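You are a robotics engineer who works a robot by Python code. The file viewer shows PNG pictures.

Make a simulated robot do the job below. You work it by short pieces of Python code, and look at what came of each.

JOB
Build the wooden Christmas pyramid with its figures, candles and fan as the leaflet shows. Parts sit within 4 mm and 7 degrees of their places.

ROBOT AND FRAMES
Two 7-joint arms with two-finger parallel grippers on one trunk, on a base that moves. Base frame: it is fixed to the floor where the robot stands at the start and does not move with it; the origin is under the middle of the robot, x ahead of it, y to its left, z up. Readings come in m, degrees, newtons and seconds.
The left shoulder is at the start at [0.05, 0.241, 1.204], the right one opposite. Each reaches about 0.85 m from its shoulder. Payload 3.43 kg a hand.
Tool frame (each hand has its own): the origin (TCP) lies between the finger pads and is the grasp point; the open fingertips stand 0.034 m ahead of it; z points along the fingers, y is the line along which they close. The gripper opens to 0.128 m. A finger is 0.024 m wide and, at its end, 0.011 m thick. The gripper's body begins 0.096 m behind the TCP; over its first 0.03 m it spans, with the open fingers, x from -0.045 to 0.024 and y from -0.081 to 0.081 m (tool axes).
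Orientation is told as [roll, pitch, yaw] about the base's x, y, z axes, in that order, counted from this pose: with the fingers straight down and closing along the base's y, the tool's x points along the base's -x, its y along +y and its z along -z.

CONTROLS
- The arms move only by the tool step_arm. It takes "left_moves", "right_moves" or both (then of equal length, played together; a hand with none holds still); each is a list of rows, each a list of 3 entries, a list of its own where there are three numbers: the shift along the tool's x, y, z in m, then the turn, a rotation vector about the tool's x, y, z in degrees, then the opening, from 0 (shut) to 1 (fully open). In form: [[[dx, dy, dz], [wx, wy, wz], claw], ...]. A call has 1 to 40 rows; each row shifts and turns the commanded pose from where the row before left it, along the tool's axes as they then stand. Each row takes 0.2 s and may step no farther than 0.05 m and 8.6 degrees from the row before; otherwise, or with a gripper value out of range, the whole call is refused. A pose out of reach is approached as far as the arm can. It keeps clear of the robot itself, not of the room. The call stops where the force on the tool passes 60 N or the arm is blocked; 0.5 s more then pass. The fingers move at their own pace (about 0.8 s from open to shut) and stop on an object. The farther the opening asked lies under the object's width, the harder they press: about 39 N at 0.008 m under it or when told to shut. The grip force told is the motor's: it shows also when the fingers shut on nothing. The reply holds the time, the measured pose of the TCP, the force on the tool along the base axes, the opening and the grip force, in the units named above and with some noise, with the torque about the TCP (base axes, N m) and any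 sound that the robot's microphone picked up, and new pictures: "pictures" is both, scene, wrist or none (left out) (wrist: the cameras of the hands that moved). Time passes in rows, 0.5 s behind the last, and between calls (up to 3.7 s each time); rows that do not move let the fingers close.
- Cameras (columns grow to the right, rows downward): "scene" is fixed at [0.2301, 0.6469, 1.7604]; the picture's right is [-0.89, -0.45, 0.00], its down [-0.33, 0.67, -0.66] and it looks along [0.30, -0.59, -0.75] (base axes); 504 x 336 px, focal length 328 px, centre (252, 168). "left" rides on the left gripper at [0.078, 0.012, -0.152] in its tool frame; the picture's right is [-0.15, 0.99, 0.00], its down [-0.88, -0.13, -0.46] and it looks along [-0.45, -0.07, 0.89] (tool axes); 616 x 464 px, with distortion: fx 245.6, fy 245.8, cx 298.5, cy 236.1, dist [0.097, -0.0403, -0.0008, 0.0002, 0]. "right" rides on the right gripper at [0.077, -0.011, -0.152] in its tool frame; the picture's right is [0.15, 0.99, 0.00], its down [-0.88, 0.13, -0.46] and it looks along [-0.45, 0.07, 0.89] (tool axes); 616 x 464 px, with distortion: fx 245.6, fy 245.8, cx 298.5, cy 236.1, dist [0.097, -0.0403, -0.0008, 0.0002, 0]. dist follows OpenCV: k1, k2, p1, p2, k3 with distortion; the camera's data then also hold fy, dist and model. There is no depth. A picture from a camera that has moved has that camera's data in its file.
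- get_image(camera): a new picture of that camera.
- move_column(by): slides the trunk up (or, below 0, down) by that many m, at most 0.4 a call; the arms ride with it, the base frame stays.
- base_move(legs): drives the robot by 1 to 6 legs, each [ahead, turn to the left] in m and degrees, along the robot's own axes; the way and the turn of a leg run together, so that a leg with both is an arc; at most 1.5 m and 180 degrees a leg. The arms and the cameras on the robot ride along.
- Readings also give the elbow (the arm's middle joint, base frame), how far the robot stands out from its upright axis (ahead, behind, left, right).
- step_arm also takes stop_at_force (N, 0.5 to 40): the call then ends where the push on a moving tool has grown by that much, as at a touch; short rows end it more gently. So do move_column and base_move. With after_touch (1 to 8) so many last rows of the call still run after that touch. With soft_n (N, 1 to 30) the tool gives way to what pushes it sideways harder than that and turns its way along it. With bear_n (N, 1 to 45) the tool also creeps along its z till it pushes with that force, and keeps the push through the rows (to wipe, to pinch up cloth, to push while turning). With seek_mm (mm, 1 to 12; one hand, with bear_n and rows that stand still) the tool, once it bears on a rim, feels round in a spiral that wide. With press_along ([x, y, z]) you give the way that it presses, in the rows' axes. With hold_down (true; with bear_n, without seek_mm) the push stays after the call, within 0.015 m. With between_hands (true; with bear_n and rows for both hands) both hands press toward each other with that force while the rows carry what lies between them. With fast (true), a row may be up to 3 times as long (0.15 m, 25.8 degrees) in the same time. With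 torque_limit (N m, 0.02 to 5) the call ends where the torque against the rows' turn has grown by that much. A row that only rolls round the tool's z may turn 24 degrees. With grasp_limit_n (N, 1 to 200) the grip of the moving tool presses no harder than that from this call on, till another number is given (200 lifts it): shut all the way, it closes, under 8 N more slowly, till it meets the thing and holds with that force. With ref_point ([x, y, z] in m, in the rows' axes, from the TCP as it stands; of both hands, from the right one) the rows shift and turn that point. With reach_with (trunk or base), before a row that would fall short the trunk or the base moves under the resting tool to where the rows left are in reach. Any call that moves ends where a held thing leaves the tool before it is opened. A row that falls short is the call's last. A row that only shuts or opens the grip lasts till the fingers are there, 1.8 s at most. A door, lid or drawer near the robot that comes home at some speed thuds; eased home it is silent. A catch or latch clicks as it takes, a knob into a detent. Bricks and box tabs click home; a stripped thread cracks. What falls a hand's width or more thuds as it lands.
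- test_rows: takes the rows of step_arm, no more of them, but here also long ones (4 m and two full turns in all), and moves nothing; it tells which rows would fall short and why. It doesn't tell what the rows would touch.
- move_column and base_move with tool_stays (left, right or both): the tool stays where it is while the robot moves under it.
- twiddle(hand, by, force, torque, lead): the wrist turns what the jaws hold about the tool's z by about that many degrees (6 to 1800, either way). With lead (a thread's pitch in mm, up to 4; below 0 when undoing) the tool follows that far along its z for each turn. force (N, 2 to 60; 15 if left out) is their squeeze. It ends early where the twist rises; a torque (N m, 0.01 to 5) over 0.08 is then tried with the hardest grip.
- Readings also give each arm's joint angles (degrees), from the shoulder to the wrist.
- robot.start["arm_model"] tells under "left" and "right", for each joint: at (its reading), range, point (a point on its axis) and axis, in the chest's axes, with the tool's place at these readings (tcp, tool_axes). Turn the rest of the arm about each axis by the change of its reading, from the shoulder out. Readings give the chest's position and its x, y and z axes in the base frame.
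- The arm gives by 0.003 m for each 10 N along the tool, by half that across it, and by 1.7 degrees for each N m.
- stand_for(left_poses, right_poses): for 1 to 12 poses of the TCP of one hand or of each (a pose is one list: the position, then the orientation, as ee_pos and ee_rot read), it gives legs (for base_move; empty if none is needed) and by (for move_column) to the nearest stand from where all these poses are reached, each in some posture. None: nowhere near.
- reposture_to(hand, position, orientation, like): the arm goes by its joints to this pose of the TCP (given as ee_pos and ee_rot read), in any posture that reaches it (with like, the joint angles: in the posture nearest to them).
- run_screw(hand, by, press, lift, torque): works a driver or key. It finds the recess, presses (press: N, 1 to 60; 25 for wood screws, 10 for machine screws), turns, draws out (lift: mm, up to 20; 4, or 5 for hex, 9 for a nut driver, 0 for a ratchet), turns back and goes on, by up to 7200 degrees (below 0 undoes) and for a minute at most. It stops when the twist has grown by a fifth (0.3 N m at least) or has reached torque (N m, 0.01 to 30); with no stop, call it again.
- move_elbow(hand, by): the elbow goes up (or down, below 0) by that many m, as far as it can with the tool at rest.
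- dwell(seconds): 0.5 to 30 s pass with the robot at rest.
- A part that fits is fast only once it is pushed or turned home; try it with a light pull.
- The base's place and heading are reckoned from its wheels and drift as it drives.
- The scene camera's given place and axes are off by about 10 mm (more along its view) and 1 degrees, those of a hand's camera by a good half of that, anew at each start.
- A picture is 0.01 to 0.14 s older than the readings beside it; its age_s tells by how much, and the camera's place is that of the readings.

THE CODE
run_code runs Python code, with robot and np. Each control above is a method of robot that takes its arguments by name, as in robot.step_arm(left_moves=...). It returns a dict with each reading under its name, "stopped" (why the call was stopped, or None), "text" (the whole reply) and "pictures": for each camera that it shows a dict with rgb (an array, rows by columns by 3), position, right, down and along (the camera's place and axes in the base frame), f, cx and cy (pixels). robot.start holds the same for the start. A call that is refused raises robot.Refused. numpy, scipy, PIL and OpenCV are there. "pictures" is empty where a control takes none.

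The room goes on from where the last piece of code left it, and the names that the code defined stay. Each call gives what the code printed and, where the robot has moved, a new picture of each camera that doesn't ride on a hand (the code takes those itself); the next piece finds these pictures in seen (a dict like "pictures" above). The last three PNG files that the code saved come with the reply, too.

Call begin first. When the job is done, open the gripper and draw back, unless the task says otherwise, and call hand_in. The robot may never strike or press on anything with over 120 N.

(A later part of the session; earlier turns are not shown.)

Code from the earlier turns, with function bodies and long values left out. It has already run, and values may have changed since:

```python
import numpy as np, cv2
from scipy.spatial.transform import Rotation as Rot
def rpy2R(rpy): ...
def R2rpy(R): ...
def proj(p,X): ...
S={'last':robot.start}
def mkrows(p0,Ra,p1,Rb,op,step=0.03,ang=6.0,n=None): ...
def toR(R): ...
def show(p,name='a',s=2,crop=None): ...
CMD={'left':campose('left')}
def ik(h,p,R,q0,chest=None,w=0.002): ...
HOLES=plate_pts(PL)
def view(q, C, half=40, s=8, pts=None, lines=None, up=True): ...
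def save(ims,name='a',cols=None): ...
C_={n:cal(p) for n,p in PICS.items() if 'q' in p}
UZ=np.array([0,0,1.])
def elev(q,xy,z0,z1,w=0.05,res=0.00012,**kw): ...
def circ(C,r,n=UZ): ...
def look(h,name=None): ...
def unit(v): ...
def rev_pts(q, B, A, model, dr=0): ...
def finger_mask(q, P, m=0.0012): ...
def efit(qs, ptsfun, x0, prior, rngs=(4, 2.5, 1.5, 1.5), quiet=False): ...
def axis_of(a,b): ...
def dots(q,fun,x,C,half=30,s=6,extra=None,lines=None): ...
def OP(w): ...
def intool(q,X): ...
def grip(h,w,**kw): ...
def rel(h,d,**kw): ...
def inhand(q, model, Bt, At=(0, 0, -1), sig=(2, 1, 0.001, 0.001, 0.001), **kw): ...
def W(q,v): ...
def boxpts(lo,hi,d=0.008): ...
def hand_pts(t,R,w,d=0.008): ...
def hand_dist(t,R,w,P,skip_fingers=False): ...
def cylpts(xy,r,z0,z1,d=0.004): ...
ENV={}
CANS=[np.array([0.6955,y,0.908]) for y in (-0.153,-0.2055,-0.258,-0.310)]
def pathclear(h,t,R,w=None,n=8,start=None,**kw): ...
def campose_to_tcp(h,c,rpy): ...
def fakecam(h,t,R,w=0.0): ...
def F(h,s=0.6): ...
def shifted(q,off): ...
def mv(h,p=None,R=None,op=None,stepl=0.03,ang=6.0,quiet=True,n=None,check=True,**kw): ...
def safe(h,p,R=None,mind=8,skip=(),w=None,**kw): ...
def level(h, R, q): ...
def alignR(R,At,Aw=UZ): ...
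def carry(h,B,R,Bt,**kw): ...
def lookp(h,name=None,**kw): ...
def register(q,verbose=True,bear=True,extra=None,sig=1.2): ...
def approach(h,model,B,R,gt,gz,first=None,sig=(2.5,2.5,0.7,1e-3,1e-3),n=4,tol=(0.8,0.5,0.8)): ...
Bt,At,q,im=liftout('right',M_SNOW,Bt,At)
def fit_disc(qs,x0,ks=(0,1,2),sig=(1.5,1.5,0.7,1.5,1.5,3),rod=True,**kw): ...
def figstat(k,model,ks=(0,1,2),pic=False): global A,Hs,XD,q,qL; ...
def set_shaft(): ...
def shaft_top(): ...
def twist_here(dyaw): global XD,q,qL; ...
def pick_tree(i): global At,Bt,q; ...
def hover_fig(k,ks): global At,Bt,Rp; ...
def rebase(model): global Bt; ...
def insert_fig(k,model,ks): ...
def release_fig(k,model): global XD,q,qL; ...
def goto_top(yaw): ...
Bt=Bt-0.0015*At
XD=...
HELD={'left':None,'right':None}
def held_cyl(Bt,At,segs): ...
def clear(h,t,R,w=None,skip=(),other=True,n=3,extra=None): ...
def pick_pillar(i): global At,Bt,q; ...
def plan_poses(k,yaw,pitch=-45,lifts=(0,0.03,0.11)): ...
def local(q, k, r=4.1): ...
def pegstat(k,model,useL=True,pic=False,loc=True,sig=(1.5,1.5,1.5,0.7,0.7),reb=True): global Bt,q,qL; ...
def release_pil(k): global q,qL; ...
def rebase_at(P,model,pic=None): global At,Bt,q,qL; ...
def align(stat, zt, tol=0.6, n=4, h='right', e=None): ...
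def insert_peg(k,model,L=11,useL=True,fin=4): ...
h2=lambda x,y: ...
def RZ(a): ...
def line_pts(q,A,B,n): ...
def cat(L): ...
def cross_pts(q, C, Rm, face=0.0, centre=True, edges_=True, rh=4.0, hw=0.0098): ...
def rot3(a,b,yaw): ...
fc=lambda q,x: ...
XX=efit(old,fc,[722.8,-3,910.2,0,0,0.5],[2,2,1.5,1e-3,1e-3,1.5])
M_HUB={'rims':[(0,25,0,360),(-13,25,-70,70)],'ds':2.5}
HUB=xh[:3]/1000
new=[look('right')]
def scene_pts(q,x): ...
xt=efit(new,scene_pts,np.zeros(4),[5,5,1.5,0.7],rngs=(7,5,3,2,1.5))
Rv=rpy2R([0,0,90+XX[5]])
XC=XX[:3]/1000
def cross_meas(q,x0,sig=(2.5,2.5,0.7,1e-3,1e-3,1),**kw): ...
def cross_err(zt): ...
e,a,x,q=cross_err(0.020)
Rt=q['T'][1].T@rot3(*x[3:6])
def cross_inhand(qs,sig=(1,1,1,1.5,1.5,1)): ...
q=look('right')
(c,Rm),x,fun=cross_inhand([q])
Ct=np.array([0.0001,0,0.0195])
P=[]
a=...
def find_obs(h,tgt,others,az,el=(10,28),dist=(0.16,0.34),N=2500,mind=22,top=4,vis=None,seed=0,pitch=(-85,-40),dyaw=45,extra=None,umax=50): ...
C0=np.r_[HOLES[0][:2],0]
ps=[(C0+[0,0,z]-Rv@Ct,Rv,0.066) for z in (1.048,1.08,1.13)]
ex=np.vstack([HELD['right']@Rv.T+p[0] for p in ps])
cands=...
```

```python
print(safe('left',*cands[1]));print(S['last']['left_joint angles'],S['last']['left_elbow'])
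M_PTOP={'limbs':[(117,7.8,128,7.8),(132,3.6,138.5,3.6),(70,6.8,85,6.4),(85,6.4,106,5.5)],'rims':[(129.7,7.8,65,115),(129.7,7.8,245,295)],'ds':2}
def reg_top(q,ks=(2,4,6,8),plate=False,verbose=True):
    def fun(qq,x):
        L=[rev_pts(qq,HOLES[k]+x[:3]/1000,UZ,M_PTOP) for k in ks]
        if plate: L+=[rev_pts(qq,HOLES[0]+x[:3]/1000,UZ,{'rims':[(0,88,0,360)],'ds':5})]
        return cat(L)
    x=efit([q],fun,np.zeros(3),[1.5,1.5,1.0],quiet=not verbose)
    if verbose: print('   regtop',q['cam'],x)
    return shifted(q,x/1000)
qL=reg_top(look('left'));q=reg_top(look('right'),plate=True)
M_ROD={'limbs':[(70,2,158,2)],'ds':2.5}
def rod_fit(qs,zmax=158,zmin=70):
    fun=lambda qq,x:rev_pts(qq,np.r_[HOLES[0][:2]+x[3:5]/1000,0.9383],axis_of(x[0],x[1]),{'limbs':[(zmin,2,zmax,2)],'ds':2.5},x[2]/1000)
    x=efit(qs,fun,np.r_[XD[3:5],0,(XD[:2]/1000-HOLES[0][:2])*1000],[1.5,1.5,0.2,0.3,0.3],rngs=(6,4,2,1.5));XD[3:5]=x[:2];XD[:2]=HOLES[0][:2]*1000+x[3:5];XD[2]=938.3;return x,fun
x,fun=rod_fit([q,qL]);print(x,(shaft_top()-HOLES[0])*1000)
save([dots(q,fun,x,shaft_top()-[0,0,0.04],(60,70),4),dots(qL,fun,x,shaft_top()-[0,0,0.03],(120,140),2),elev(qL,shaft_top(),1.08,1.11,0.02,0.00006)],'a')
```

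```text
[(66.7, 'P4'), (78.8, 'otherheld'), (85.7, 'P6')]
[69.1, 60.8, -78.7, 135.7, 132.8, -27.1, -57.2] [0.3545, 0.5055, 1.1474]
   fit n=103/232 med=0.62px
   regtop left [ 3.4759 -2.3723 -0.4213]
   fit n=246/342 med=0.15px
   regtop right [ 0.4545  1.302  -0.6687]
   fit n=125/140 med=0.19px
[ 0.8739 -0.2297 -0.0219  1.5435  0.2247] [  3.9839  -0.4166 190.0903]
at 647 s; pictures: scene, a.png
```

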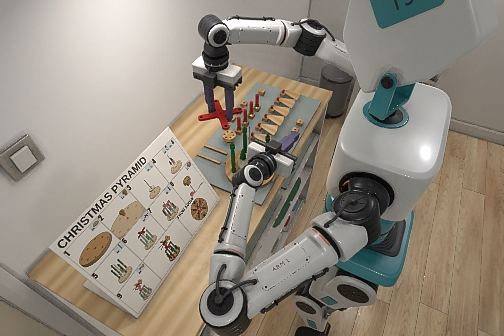

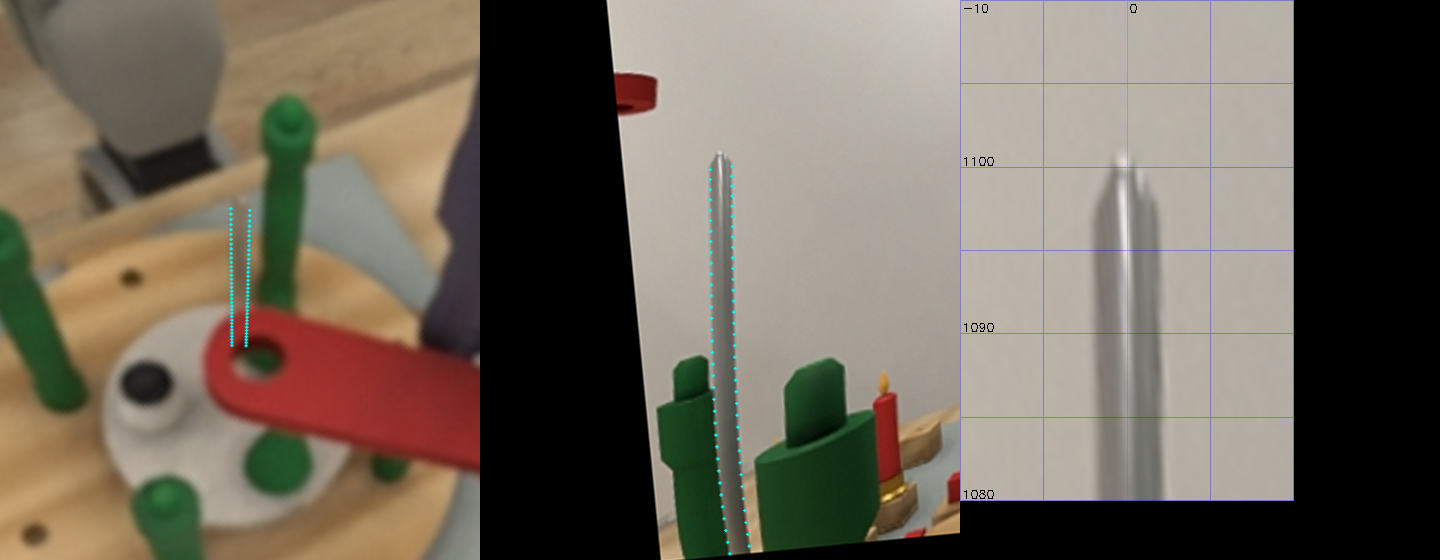

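```python
set_shaft();ENV['shaft']=np.vstack([ENV['shaft'],shaft_top()+[0,0,0.002]])
print(carry('right',C0+[0.0035,-0.0006,1.135],Rv,Ct))
print(carry('right',C0+[0.0035,-0.0006,1.118],Rv,Ct,mind=4,stop_at_force=3))
qL=look('left');q=reg_top(look('right'),plate=True)
(c,Rm),x,fun=cross_inhand([q]);print(c,x,'cross',(W(q,Ct)-C0)*1000,R2rpy(q['T'][1]))
Cw=W(q,Ct)
save([elev(qL,Cw,1.08,1.125,0.06,0.0001,lines=[circ(Cw-[0,0,0.01],0.0025)]),view(q,Cw-[0,0,0.02],(60,50),5,lines=[np.array([shaft_top(),shaft_top()-0.1*axis_of(*XD[3:5])])])],'a');show(qL,'b',1)
```

```text
[(20.2, 'shaft'), (24.7, 'held-shaft'), (26.4, 'held-otherhand')]
Traceback (most recent call last):
  File "code86", line 4, in <module>
    print(carry('right',C0+[0.0035,-0.0006,1.118],Rv,Ct,mind=4,stop_at_force=3))
          ~~~~~^^^^^^^^^^^^^^^^^^^^^^^^^^^^^^^^^^^^^^^^^^^^^^^^^^^^^^^^^^^^^^^^
  File "code43", line 5, in carry
    def carry(h,B,R,Bt,**kw): return safe(h,np.array(B)-toR(R)@Bt,R,**kw)
                                     ~~~~^^^^^^^^^^^^^^^^^^^^^^^^^^^^^^^^
  File "code39", line 25, in safe
    if c[0][0]<mind: raise RuntimeError(f'too near: {c}')
                     ^^^^^^^^^^^^^^^^^^^^^^^^^^^^^^^^^^^^
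RuntimeError: too near: [(3.2, 'shaft'), (7.9, 'held-shaft'), (26.4, 'held-otherhand')]
at 648 s; pictures: scene
```

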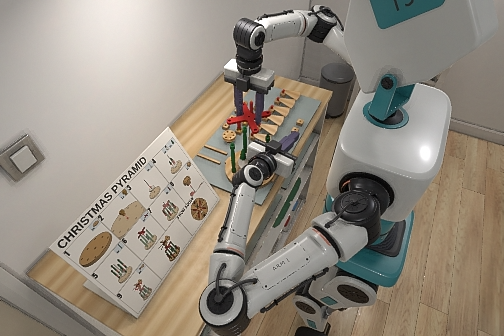

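```python
def safe(h,p,R=None,mind=8,skip=(),w=None,**kw):
    R=CMD[h][1] if R is None else toR(R)
    ws=[S['last'][h+'_opening']] if w is None else [w]
    if w is None and 'op' in kw: ws.append(kw['op']*0.128)
    c=min(pathclear(h,p,R,w_,n=10,skip=skip) for w_ in ws)
    if c[0][0]<mind: raise RuntimeError(f'too near: {c}')
    r=mv(h,p,R,**kw)
    if r['stopped']: raise RuntimeError('stopped')
    return c
print(carry('right',C0+[0.0035,-0.0006,1.118],Rv,Ct,mind=4,stop_at_force=3))
qL=look('left');q=reg_top(look('right'),plate=True)
(c,Rm),x,fun=cross_inhand([q]);print(c,x,'cross',(W(q,Ct)-C0)*1000,R2rpy(q['T'][1]))
Cw=W(q,Ct)
save([elev(qL,Cw,1.08,1.125,0.06,0.0001,lines=[circ(Cw-[0,0,0.01],0.0025)]),view(q,Cw-[0,0,0.02],(60,50),5,lines=[np.array([shaft_top(),shaft_top()-0.1*axis_of(*XD[3:5])])])],'a');show(qL,'b',1)
```

```text
[(7.9, 'held-shaft'), (23.7, 'shaft'), (26.4, 'held-otherhand')]
   fit n=174/342 med=0.19px
   regtop right [ 0.395   2.8192 -0.3165]
   fit n=96/157 med=0.33px
[-0.      0.0002  0.0206] [-0.1039  0.186   1.1468  4.2737 -1.1129  0.5185] cross [   6.3281   -3.3587 1118.396 ] [-0.1826 -0.1903 90.5931]
at 651 s; pictures: scene, a.png, b.png
```

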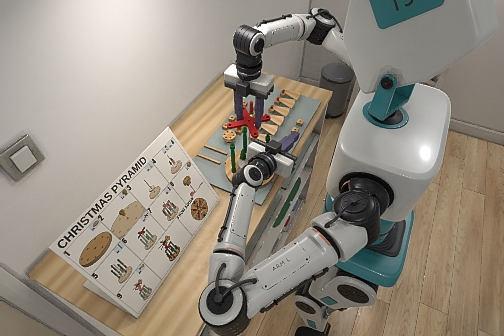

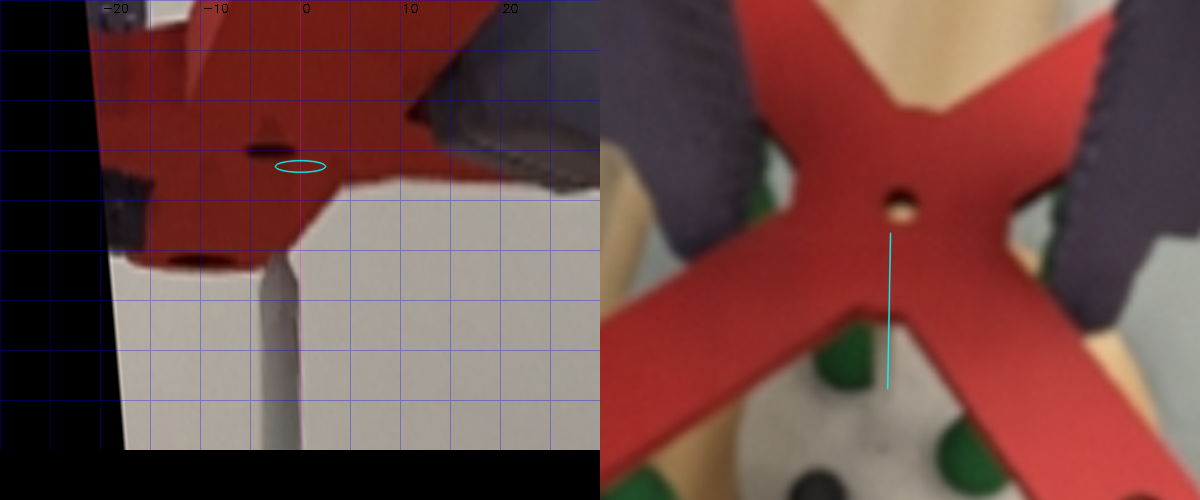

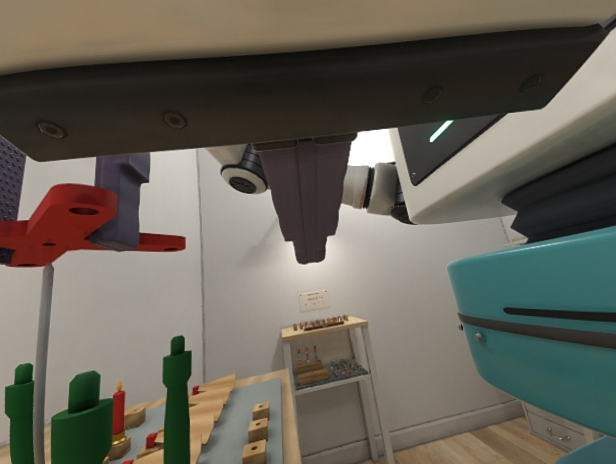

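```python
def cross_holes(q,C,Rm,face=0.0,rh=4.0,rc=2.5,sel=(45,135,225,315)):
    A=Rm[:,2];C=C+face*A
    return cat([rev_pts(q,C+0.06*(Rm@RZ(a)[:,0]),A,{'rims':[(0,rh,0,360)],'ds':0.8}) for a in sel]+[rev_pts(q,C,A,{'rims':[(0,rc,0,360)],'ds':0.8})])
Rw=q['T'][1]@Rt
fL=lambda qq,x:cross_holes(qq,Cw+x[:3]/1000,rot3(*x[3:6])@Rw,-0.008)
xL=efit([qL],fL,[2.4,1.7,-0.5,0,0,0],[2,2,2,2,2,1],rngs=(6,4,2.5,1.5));print(xL)
fR=lambda qq,x:cross_pts(qq,Cw+x[:3]/1000,rot3(*x[3:6])@Rw)
save([dots(qL,fL,xL,(520,235),(100,45),6),dots(q,fR,np.zeros(6),Cw,(100,75),6)],'a',1)
```

```text
fit n=106/143 med=0.48px
[ 1.7671  2.4342 -0.9857 -0.3786 -0.8849  0.2879]
at 651 s; pictures: a.png
```

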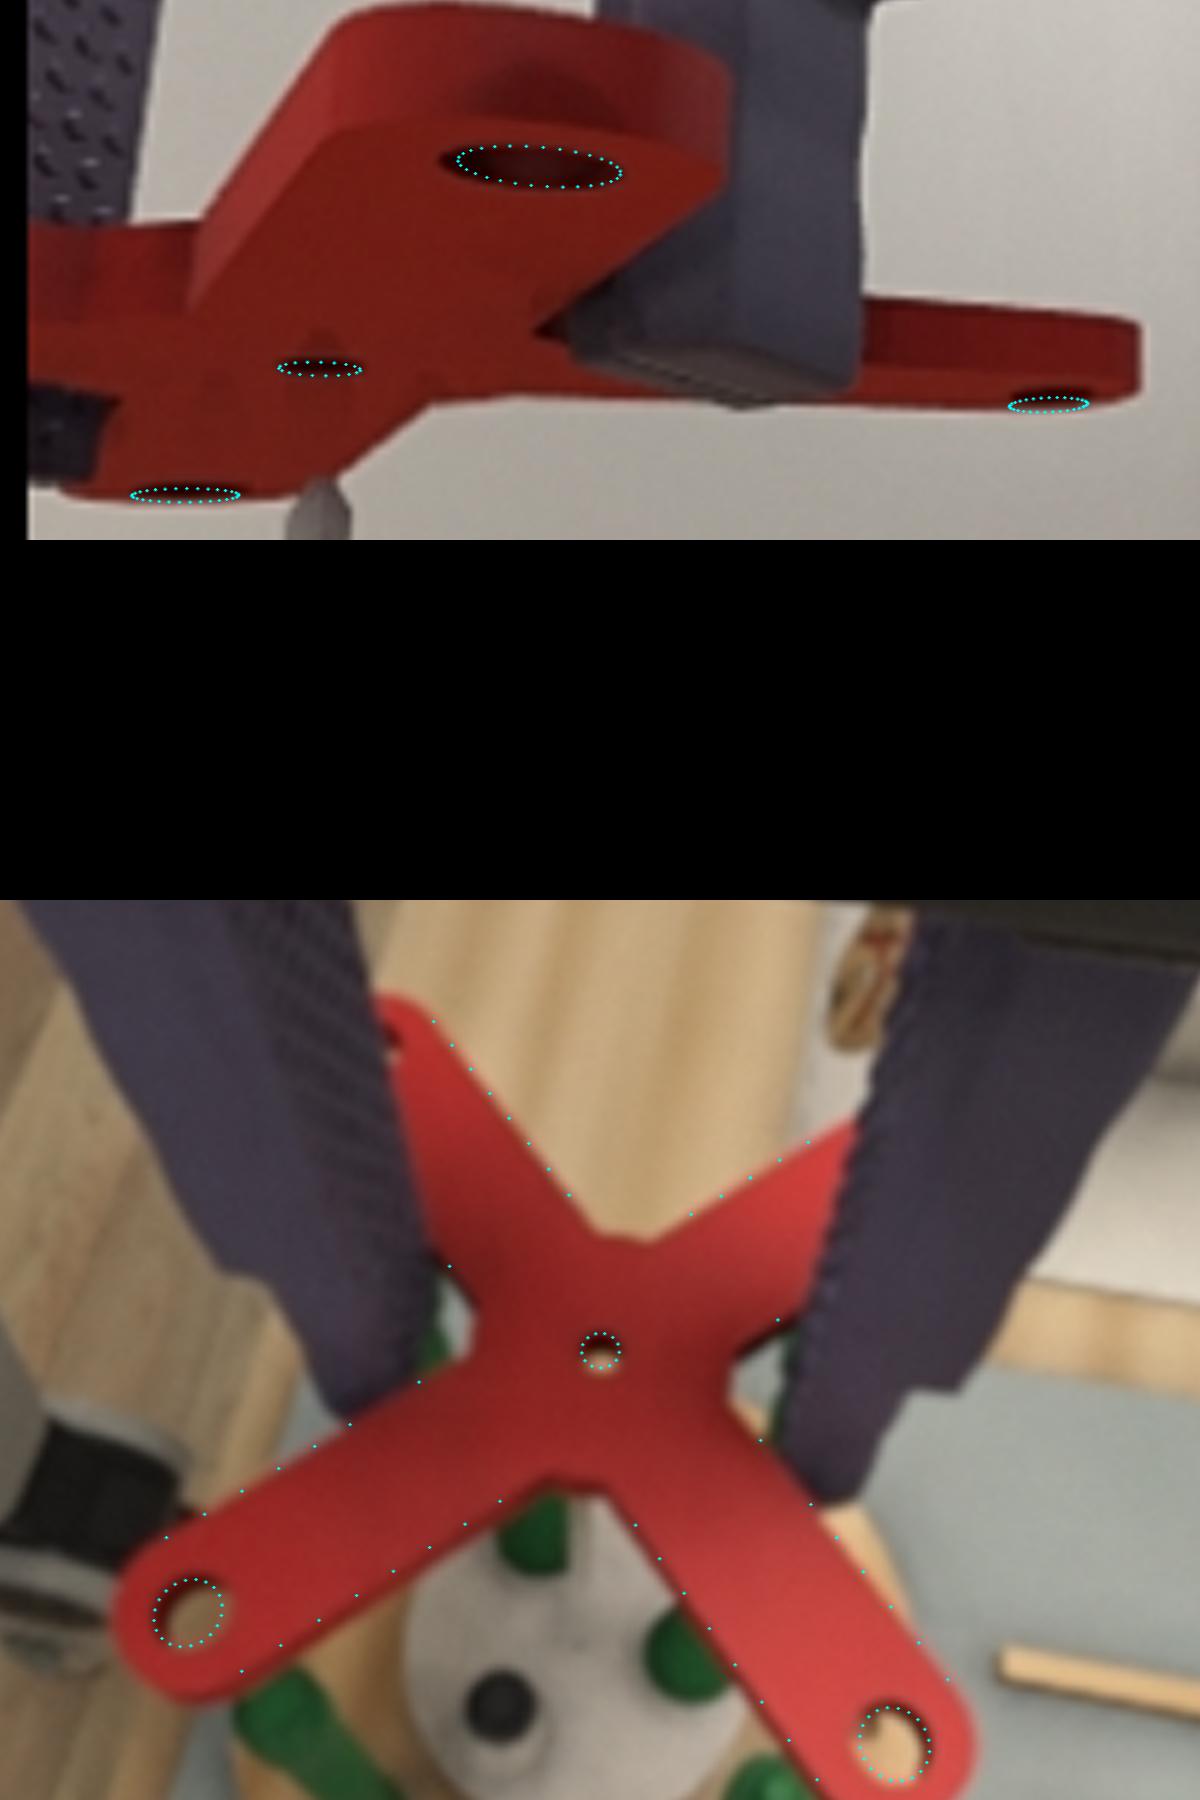

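```python
qs=[reg_top(qq,plate=True) for qq in new[:3]]+[reg_top(C_['x1'],plate=True)]
XD[:5]=[568.3,-4.3,938.3,0.8,-0.5]
x,fun=rod_fit(qs,158,30);print(x,(shaft_top()-HOLES[0])*1000)
save([dots(qq,fun,x,shaft_top()-[0,0,0.05],(30,55),5) for qq in qs]+[dots(q,fun,x,shaft_top()-[0,0,0.05],(30,55),5)],'a')
M_PTOP['rims']=[(129.7,7.8,65,295),(141,2.8,0,360)]
q2=reg_top(look('right'),ks=(6,8),plate=True);print('cross',(W(q2,Ct)-C0)*1000)
fun=lambda qq,x:cat([rev_pts(qq,HOLES[k],UZ,M_PTOP) for k in (2,4,6,8)]+[rev_pts(qq,HOLES[0],UZ,{'rims':[(0,88,0,360)],'ds':5})])
save([dots(q2,fun,0,C0+[0,-0.02,1.0],(110,80),4)],'b')
```

```text
fit n=276/342 med=0.17px
   regtop right [ 0.6781  1.4694 -0.2617]
   fit n=269/342 med=0.17px
   regtop right [-0.9082  2.0759 -1.4593]
   fit n=256/342 med=0.24px
   regtop right [ 1.2006  2.2883 -1.3578]
   fit n=328/342 med=0.21px
   regtop right [ 0.0238  0.0764 -0.3036]
   fit n=343/408 med=0.21px
[ 0.8909  0.2328  0.0755  0.6748 -0.2323] [  3.1624   0.4177 190.0895]
   fit n=184/256 med=0.24px
   regtop right [ 0.4692  2.8417 -0.0373]
cross [   6.2439   -3.3877 1118.1145]
at 651 s; pictures: scene, a.png, b.png
```

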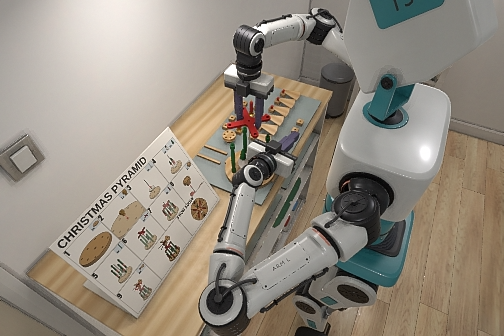

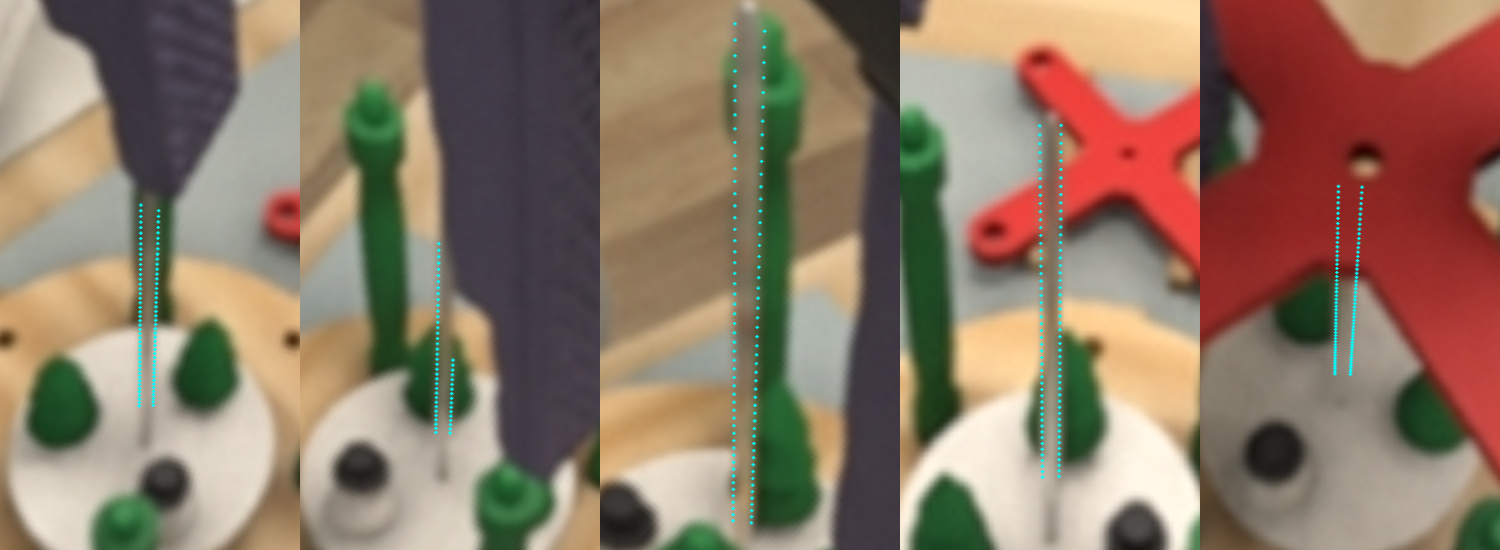

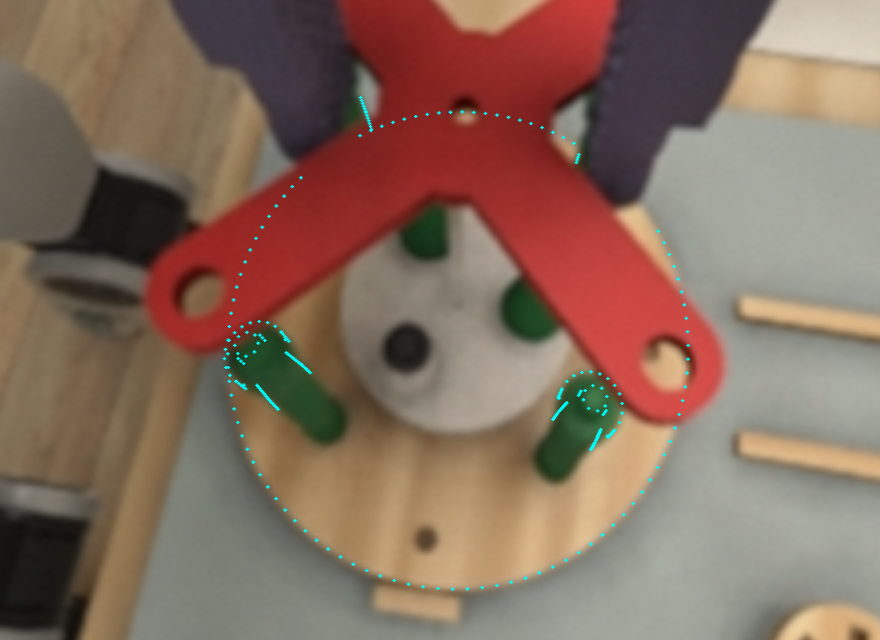

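```python
def cstat(z0=1.08,z1=1.125,name='a'):
    global q,qL,Cw
    qL=look('left');q=reg_top(look('right'),ks=(6,8),plate=True,verbose=False);Cw=W(q,Ct)
    print('cross',(Cw-C0)*1000,R2rpy(q['T'][1]),'F',F('right'),S['last']['right_wrist_torque'])
    save([elev(qL,C0+[0.005,0.002,0],z0,z1,0.04,0.0001),view(q,Cw,(40,45),5)],name)
rel('right',[-3.3,3.2,-6.5],stepl=0.002,stop_at_force=3);cstat()
```

```text
cross [   2.2158   -0.226  1114.0996] [-0.2133 -0.2378 90.4619] F [ 0.1 -0.2 -0.2] [0.02, -0.04, -0.01]
at 654 s; pictures: scene, a.png
```

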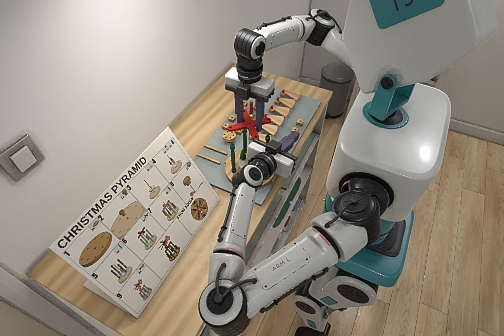

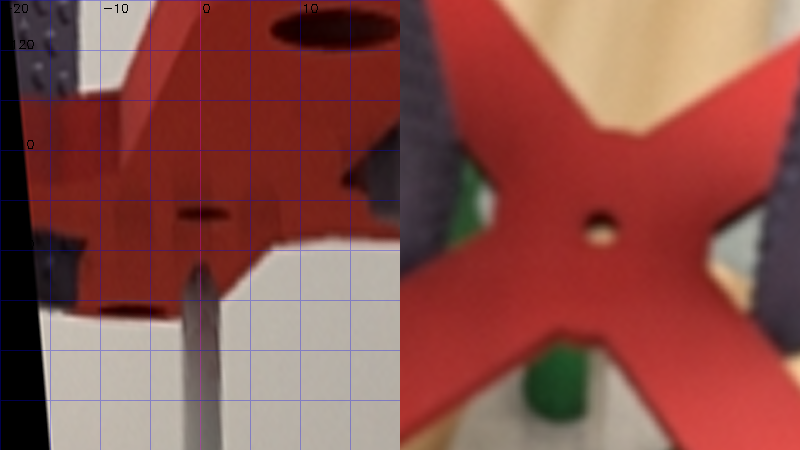

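```python
rel('right',[0.4,0.1,-2.5],stepl=0.001,stop_at_force=2.5)
r=rel('right',[0,0,-16],stepl=0.001,stop_at_force=2.5,quiet=False);cstat(1.07,1.115)
```

```text
R pos [0.5688, -0.0039, 1.1135] rot [-0.1, -0.2, 90.5] F [0.4, 0.9, 0.0] T [-0.01, -0.02, -0.03] open 0.0506 grip 24.7 
cross [   0.4442   -0.1304 1094.1118] [-0.2246 -0.232  90.5048] F [-0.7  0.6  0. ] [0.0, -0.03, -0.01]
at 660 s; pictures: scene, a.png
```

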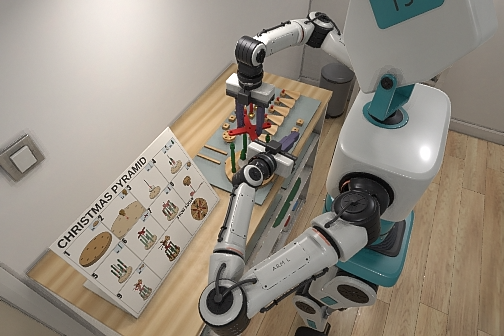

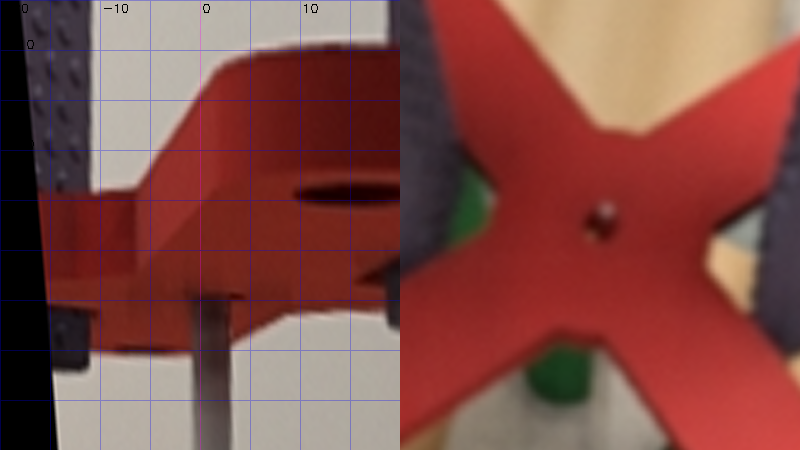

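```python
r=rel('right',[-0.3,0.1,-33],stepl=0.003,stop_at_force=2.5,quiet=False)
print(safe('left',CMD['left'][0]+[0.005,0.02,-0.05],[0,-82,-90],skip=()))
qL=look('left');q=reg_top(look('right'),ks=(6,8),plate=True);Cw=W(q,Ct);print('cross',(Cw-C0)*1000,R2rpy(q['T'][1]))
qL=reg_top(qL,ks=(4,6,8))
Rw=q['T'][1]@Rt
fL=lambda qq,x:cross_holes(qq,Cw+x[:3]/1000,rot3(*x[3:6])@Rw,-0.008,rh=4.3)
xL=efit([qL],fL,np.zeros(6),[2,2,2,1,1,1],rngs=(5,4,2.5,1.5));print(xL)
save([elev(qL,HOLES[k],1.03,1.065,0.03,0.0001) for k in (2,4,6,8)]+[view(q,HOLES[k]+[0,0,0.145],(19,22),8) for k in (6,8)],'a',6);show(qL,'b',1)
```

```text
R pos [0.5698, -0.0019, 1.0814] rot [-0.1, -0.2, 90.4] F [0.3, 1.2, -0.5] T [-0.03, -0.01, -0.02] open 0.0506 grip 24.5 
[(32.6, 'otherhand'), (45.4, 'otherheld'), (52.4, 'P4')]
   fit n=173/256 med=0.22px
   regtop right [ 0.5619  2.4688 -0.6746]
cross [   1.5833    0.4465 1062.7595] [-0.2095 -0.2095 90.4925]
   fit n=193/219 med=0.53px
   regtop left [2.496  0.5577 2.1239]
   fit n=100/151 med=0.46px
[-0.2556  0.146  -3.793  -0.0543 -3.246   0.0326]
at 665 s; pictures: scene, a.png, b.png
```

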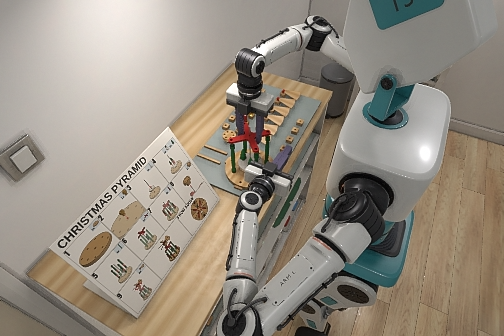

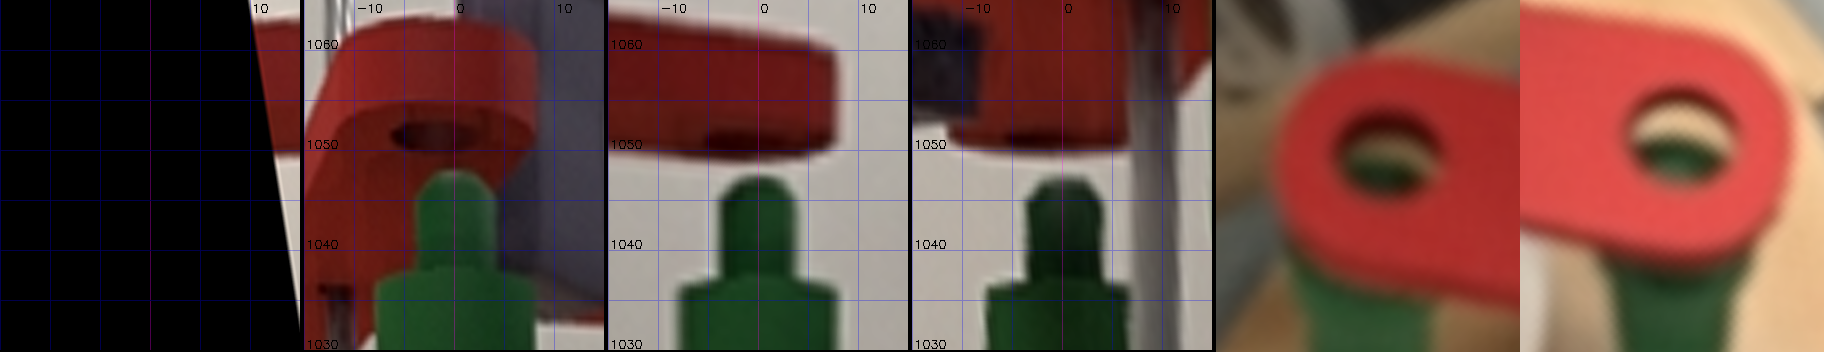

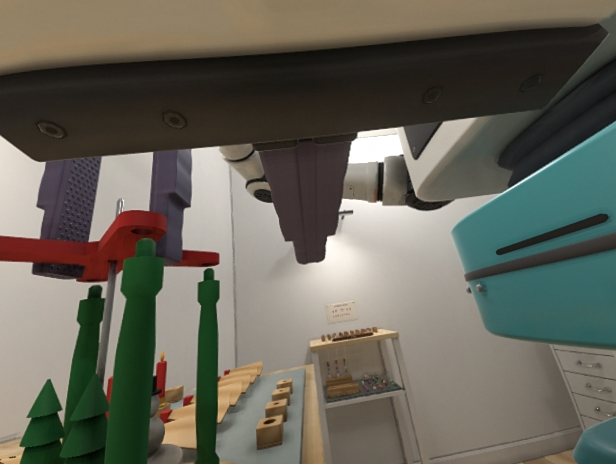

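```python
def cview():
    global q,qL,Cw
    qL=reg_top(look('left'),ks=(4,6,8),verbose=False);q=reg_top(look('right'),ks=(6,8),plate=True,verbose=False);Cw=W(q,Ct);print('cross',(Cw-C0)*1000,R2rpy(q['T'][1]),F('right'))
    return [elev(qL,HOLES[k],1.03,1.065,0.03,0.0001) for k in (4,6,8)]+[view(q,HOLES[k]+[0,0,0.145],(19,22),8)[0] for k in (6,8)]
mv('right',CMD['right'][0]+np.array([-1.4,-0.7,0])/1000,RZ(0.3)@CMD['right'][1],stop_at_force=2.5)
save(cview(),'a')
```

```text
cross [  -0.2385   -0.4491 1061.6569] [-0.198  -0.18   90.4288] [-0.1 -0.1 -0.8]
at 667 s; pictures: scene, a.png
```

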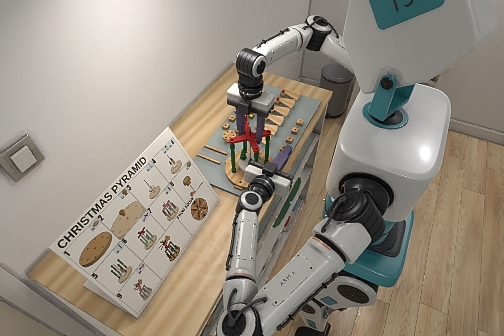

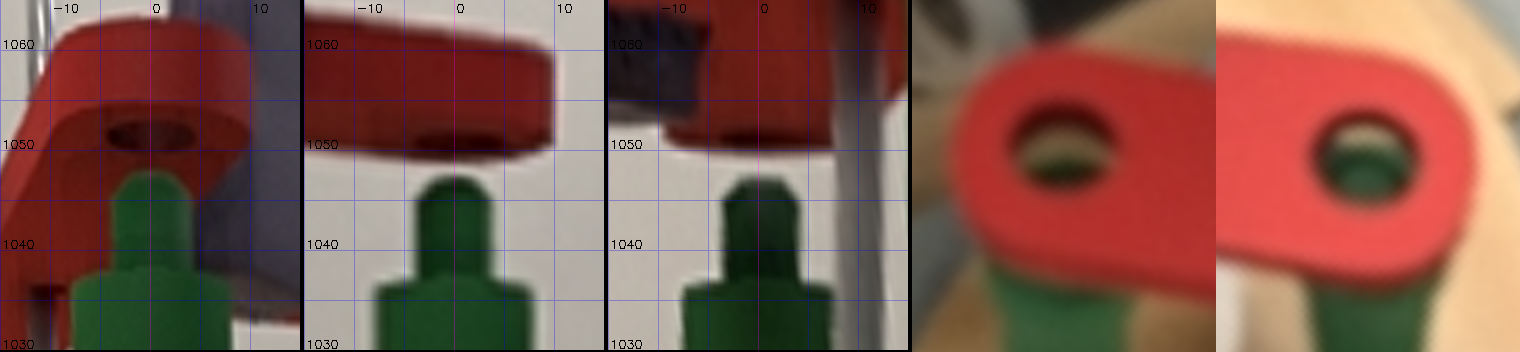

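```python
r=rel('right',[0.1,0,-8],stepl=0.001,stop_at_force=3.5,quiet=False);a=cview()
if not r['stopped']:
    r=rel('right',[0,0,-8.5],stepl=0.001,stop_at_force=5,quiet=False);a+=cview()
save(a,'a',5)
```

```text
R pos [0.5678, -0.0014, 1.0743] rot [-0.2, -0.2, 91.0] F [0.5, -0.6, -0.3] T [0.01, 0.0, -0.03] open 0.0506 grip 24.8 
cross [  -0.2266    0.5953 1055.0022] [-0.2043 -0.1802 91.0391] [ 0.3  0.1 -0.6]
R pos [0.569, -0.0043, 1.0665] rot [-0.1, -0.1, 91.0] F [0.6, 0.0, 2.5] T [-0.14, 0.13, 0.0] open 0.0506 grip 24.5 
cross [  -0.747    -0.4715 1047.2802] [-0.1053  0.003  91.0031] [-0.2 -0.5  3. ]
at 674 s; pictures: scene, a.png
```

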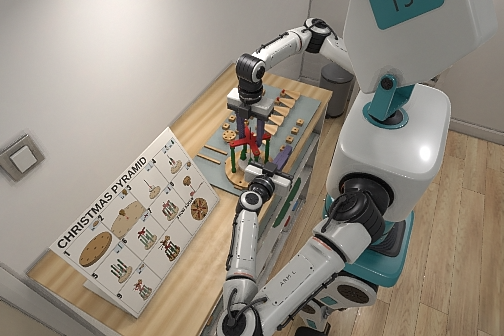

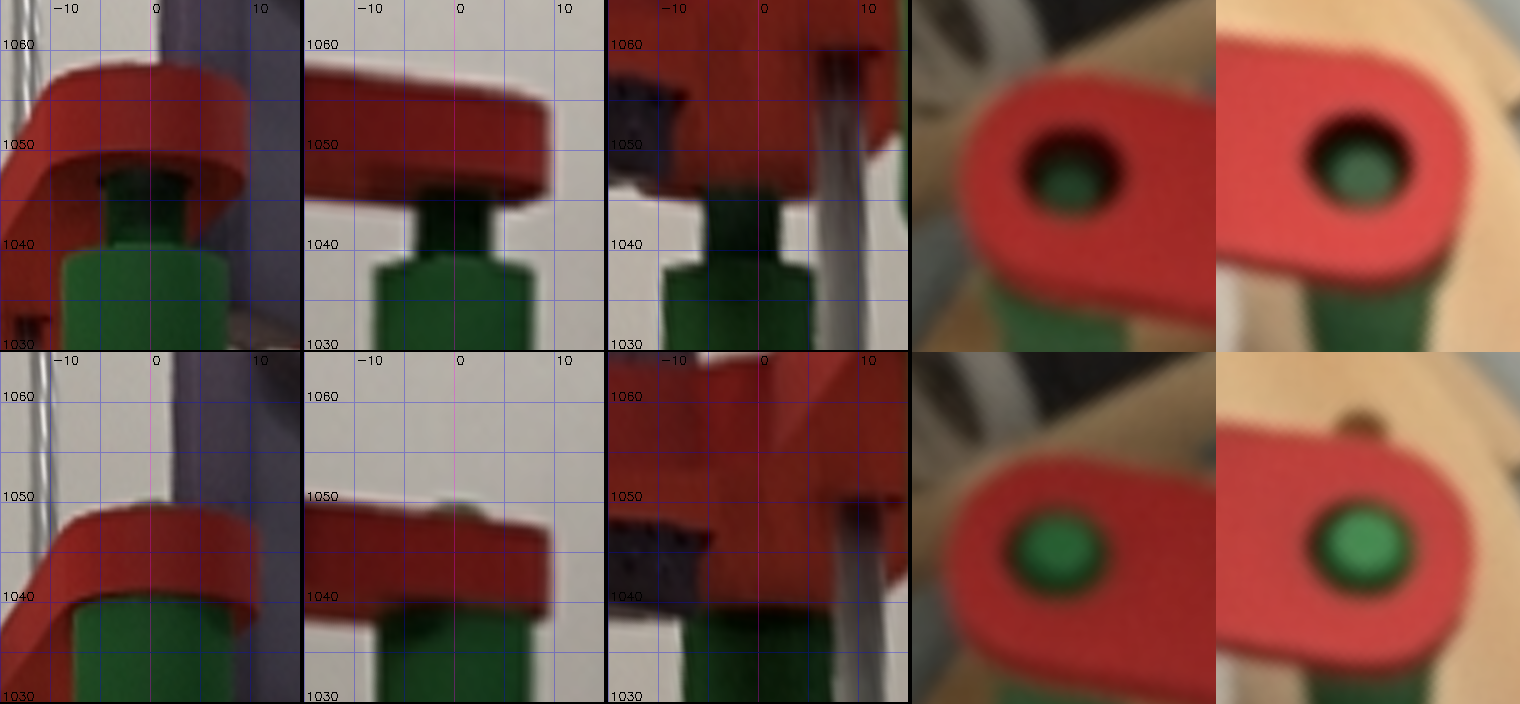

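```python
rel('right',[0,0,1.0]);grip('right',0.066)
ENV['cross']=np.vstack([boxpts([0,-0.01,-0.008],[0.07,0.01,0],0.004)@RZ(a+0.55).T for a in (45,135,225,315)])+C0+[0,0,1.0465];HELD['right']=None
r=rel('right',[0,0,85],stepl=0.01,stop_at_force=3,quiet=False)
XD[:5]=[568,-4.3,938.3,0,0];set_shaft()
grip('right',0.12)
q=reg_top(look('right'),ks=(6,8),plate=True);qL=look('left')
save([view(q,C0+[0,0,1.0],(100,90),4),view(qL,(490,190),(125,120),3)],'a')
```

```text
R pos [0.5685, -0.0044, 1.0666] rot [-0.2, -0.1, 91.0] F [-0.6, -0.2, 0.2] T [0.03, -0.03, 0.0] open 0.0654 grip 0.1 
R pos [0.5672, -0.0031, 1.1508] rot [-0.2, -0.1, 91.1] F [0.6, 0.3, 1.1] T [-0.01, 0.0, 0.0] open 0.0654 grip 0.0 
R pos [0.5671, -0.003, 1.1511] rot [-0.2, -0.1, 91.1] F [-0.2, -0.8, 0.3] T [0.0, 0.0, 0.01] open 0.1203 grip 0.0 
   fit n=189/256 med=0.25px
   regtop right [ 0.7905  2.3233 -0.9315]
at 682 s; pictures: scene, a.png
```

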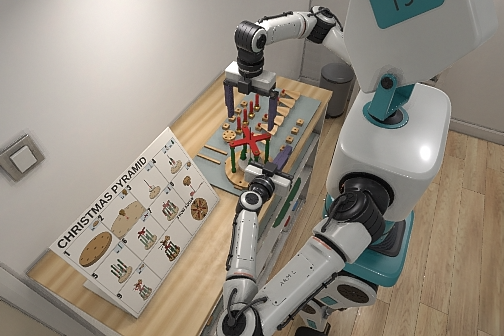

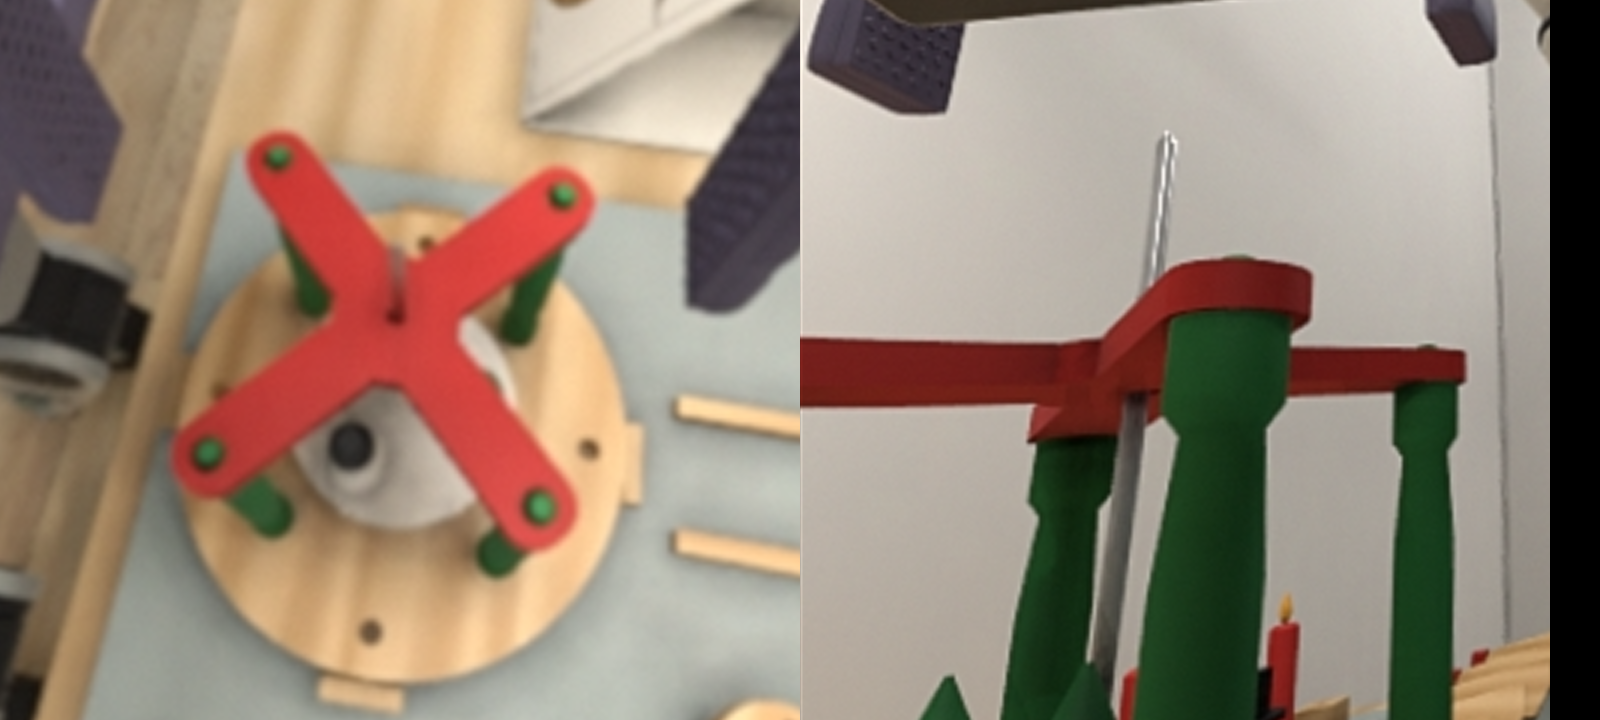

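```python
Rc=rpy2R([0,-15,0]);gtc=np.array([0,0,0.022]);gzc=0.048
Btc=gtc-gzc*(Rc.T@UZ)
YAWC={1:180,7:90,5:0,3:-90}
OBS3=campose_to_tcp('left',[0.52,0.275,0.972],[0,-69,-110])
for k,yaw in YAWC.items():
    R=rpy2R([0,-15,yaw]);t=HOLES[k]-R@Btc
    qq,e=ik('right',t,R,[100,15,-95,70,95,-85,60-yaw]);print(k,clear('right',t,R,0.026,other=False),qq.round(),round(e,2),round(hand_dist(t,R,0.026,hand_pts(*OBS3,0)).min(),3))
print(safe('left',CMD['left'][0]+[-0.01,0.06,0],[0,-75,-100]))
print(safe('left',*OBS3));print(S['last']['left_joint angles'],S['last']['left_elbow'])
qL=lookp('left',bear=False);show(qL,'a',1)
```

```text
1 [(16.5, 'P8'), (16.7, 'P2'), (20.7, 'shaft')] [  92.    1.  -94.   53.  105.  -97. -128.] 0.0 0.114
7 [(16.5, 'P6'), (16.7, 'P8'), (20.9, 'shaft')] [ 93.  39. -94. 110.  97. -73. -20.] 0.0 0.177
5 [(16.5, 'P4'), (16.7, 'P6'), (21.0, 'shaft')] [ 99.  14. -97. 122.  80. -86. 110.] 0.0 0.058
3 [(16.5, 'P2'), (16.7, 'P4'), (20.8, 'shaft')] [  84.  -13.  -82.   68.   79. -111.  169.] 0.0 0.0
[(47.6, 'cross'), (54.1, 'P4'), (62.2, 'otherhand')]
[(45.0, 'bench'), (59.8, 'leaflet'), (66.9, 'cross')]
[53.4, 67.8, -71.9, 112.7, 143.0, -64.2, -91.0] [0.3076, 0.5228, 1.1293]
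   reg left [3] [ 1.6539  0.8506 -0.7655 -0.0424]
at 685 s; pictures: scene, a.png
```

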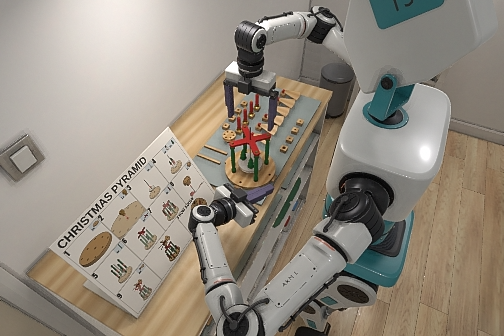

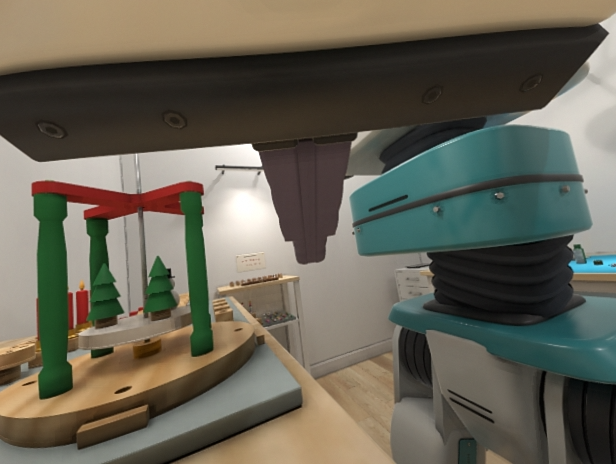

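```python
M_PBOT={'limbs':[(2,7.8,13,7.8),(24,5.5,45,6.4)],'rims':[(0,7.8,-80,80)],'ds':2}
PEX=[(HOLES[k],M_PBOT) for k in (2,4,6,8)]
_register=register
def lookp(h,name=None,bear=False,**kw):
    q=_register(look(h),bear=bear,extra=PEX,**kw)
    if name: C_[name]=q
    return q
M_CAN={'limbs':[(14,6.8,58,6.8),(5,7.8,9,7.8)],'rims':[(60.5,6.3,100,260),(0,10,-80,80)],'ds':1.8}
def pick_candle(i,yaw):
    global Bt,At,q
    R=rpy2R([0,-15,yaw]);tg=CANS[i]+[0,0,gzc]-R@gtc
    print(safe('right',[tg[0],tg[1],1.13],R,op=OP(0.032)))
    print(safe('right',tg+[0,0,0.03],R,mind=4))
    Bt,At,q=approach('right',M_CAN,CANS[i],R,gtc,gzc,first=[0,0,-0.03],tol=(1.5,0.6,1.5),sig=(2.5,2.5,0.5,1e-3,1e-3))
    grip('right',0.0,grasp_limit_n=30)
    del ENV[f'can{i}']
    r=rel('right',[0,0,15],stepl=0.004,stop_at_force=10)
    if r['stopped']: raise RuntimeError('stuck')
    rel('right',[0,0,25],stepl=0.01)
    HELD['right']=held_cyl(Bt,At,[(-0.012,0,0.004),(0,0.01,0.01),(0.01,0.078,0.007)])
    q=look('right');(b,a),x,fun=inhand(q,M_CAN,Bt,At,sig=(1.5,1.5,0.3,0.5,0.5));print(Bt,x)
    return dots(q,fun,x,W(q,Bt+0.02*At),(35,55),4)
im=pick_candle(0,90)
Rp=alignR(rpy2R([0,-15,180]),At)
B=CMD['right'][0]+CMD['right'][1]@Bt
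print(carry('right',[0.70,-0.13,0.99],alignR(rpy2R([0,-15,135]),At),Bt))
print(carry('right',[0.68,-0.02,0.96],Rp,Bt))
print(carry('right',[0.675,0.0,0.935],Rp,Bt));print(S['last']['right_joint angles'])
q=lookp('right');qL=lookp('left');B=W(q,Bt)
save([im,elev(qL,B,0.91,0.97,0.04,0.00014),elev(q,B,0.91,0.97,0.04,0.00014)],'a');print(B)
```

```text
[(16.3, 'shaft'), (59.9, 'P8'), (60.8, 'cross')]
[(24.0, 'can0'), (42.1, 'can1'), (51.5, 'bl0')]
   fit n=74/76 med=0.15px
   err tool [0.86 0.62 2.6 ] rot [-0.09  0.16  0.14]
   err tool [-1.65 -1.16  0.72] rot [-0.04  0.21  0.13]
   err tool [ 0.04  0.18 -0.5 ] rot [-0.06  0.26  0.22]
R pos [0.6958, -0.1585, 0.978] rot [-0.2, -15.1, 89.8] F [-0.5, 0.5, -0.7] T [-0.03, 0.02, 0.0] open 0.0126 grip 28.4 
   fit n=27/76 med=0.18px
[0.0125 0.0004 0.0679] [ 0.3866  0.037   0.0102  0.0523 -0.0338 -0.1169]
[(28.5, 'held-hub'), (31.2, 'held-holders'), (37.1, 'can1')]
[(38.6, 'held-hub'), (44.4, 'held-plate'), (46.9, 'P8')]
[(20.0, 'held-plate'), (26.4, 'held-rails'), (35.1, 'held-bench')]
[90.9, -5.5, -83.7, 36.0, 96.1, -105.0, -136.6]
   reg right [3] [ 0.0497  1.4051  0.0746 -0.6555]
   reg left [3, 5] [ 1.6322  1.6673  0.111  -0.0078]
[ 0.6759 -0.0034  0.9366]
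at 703 s; pictures: scene, a.png
```

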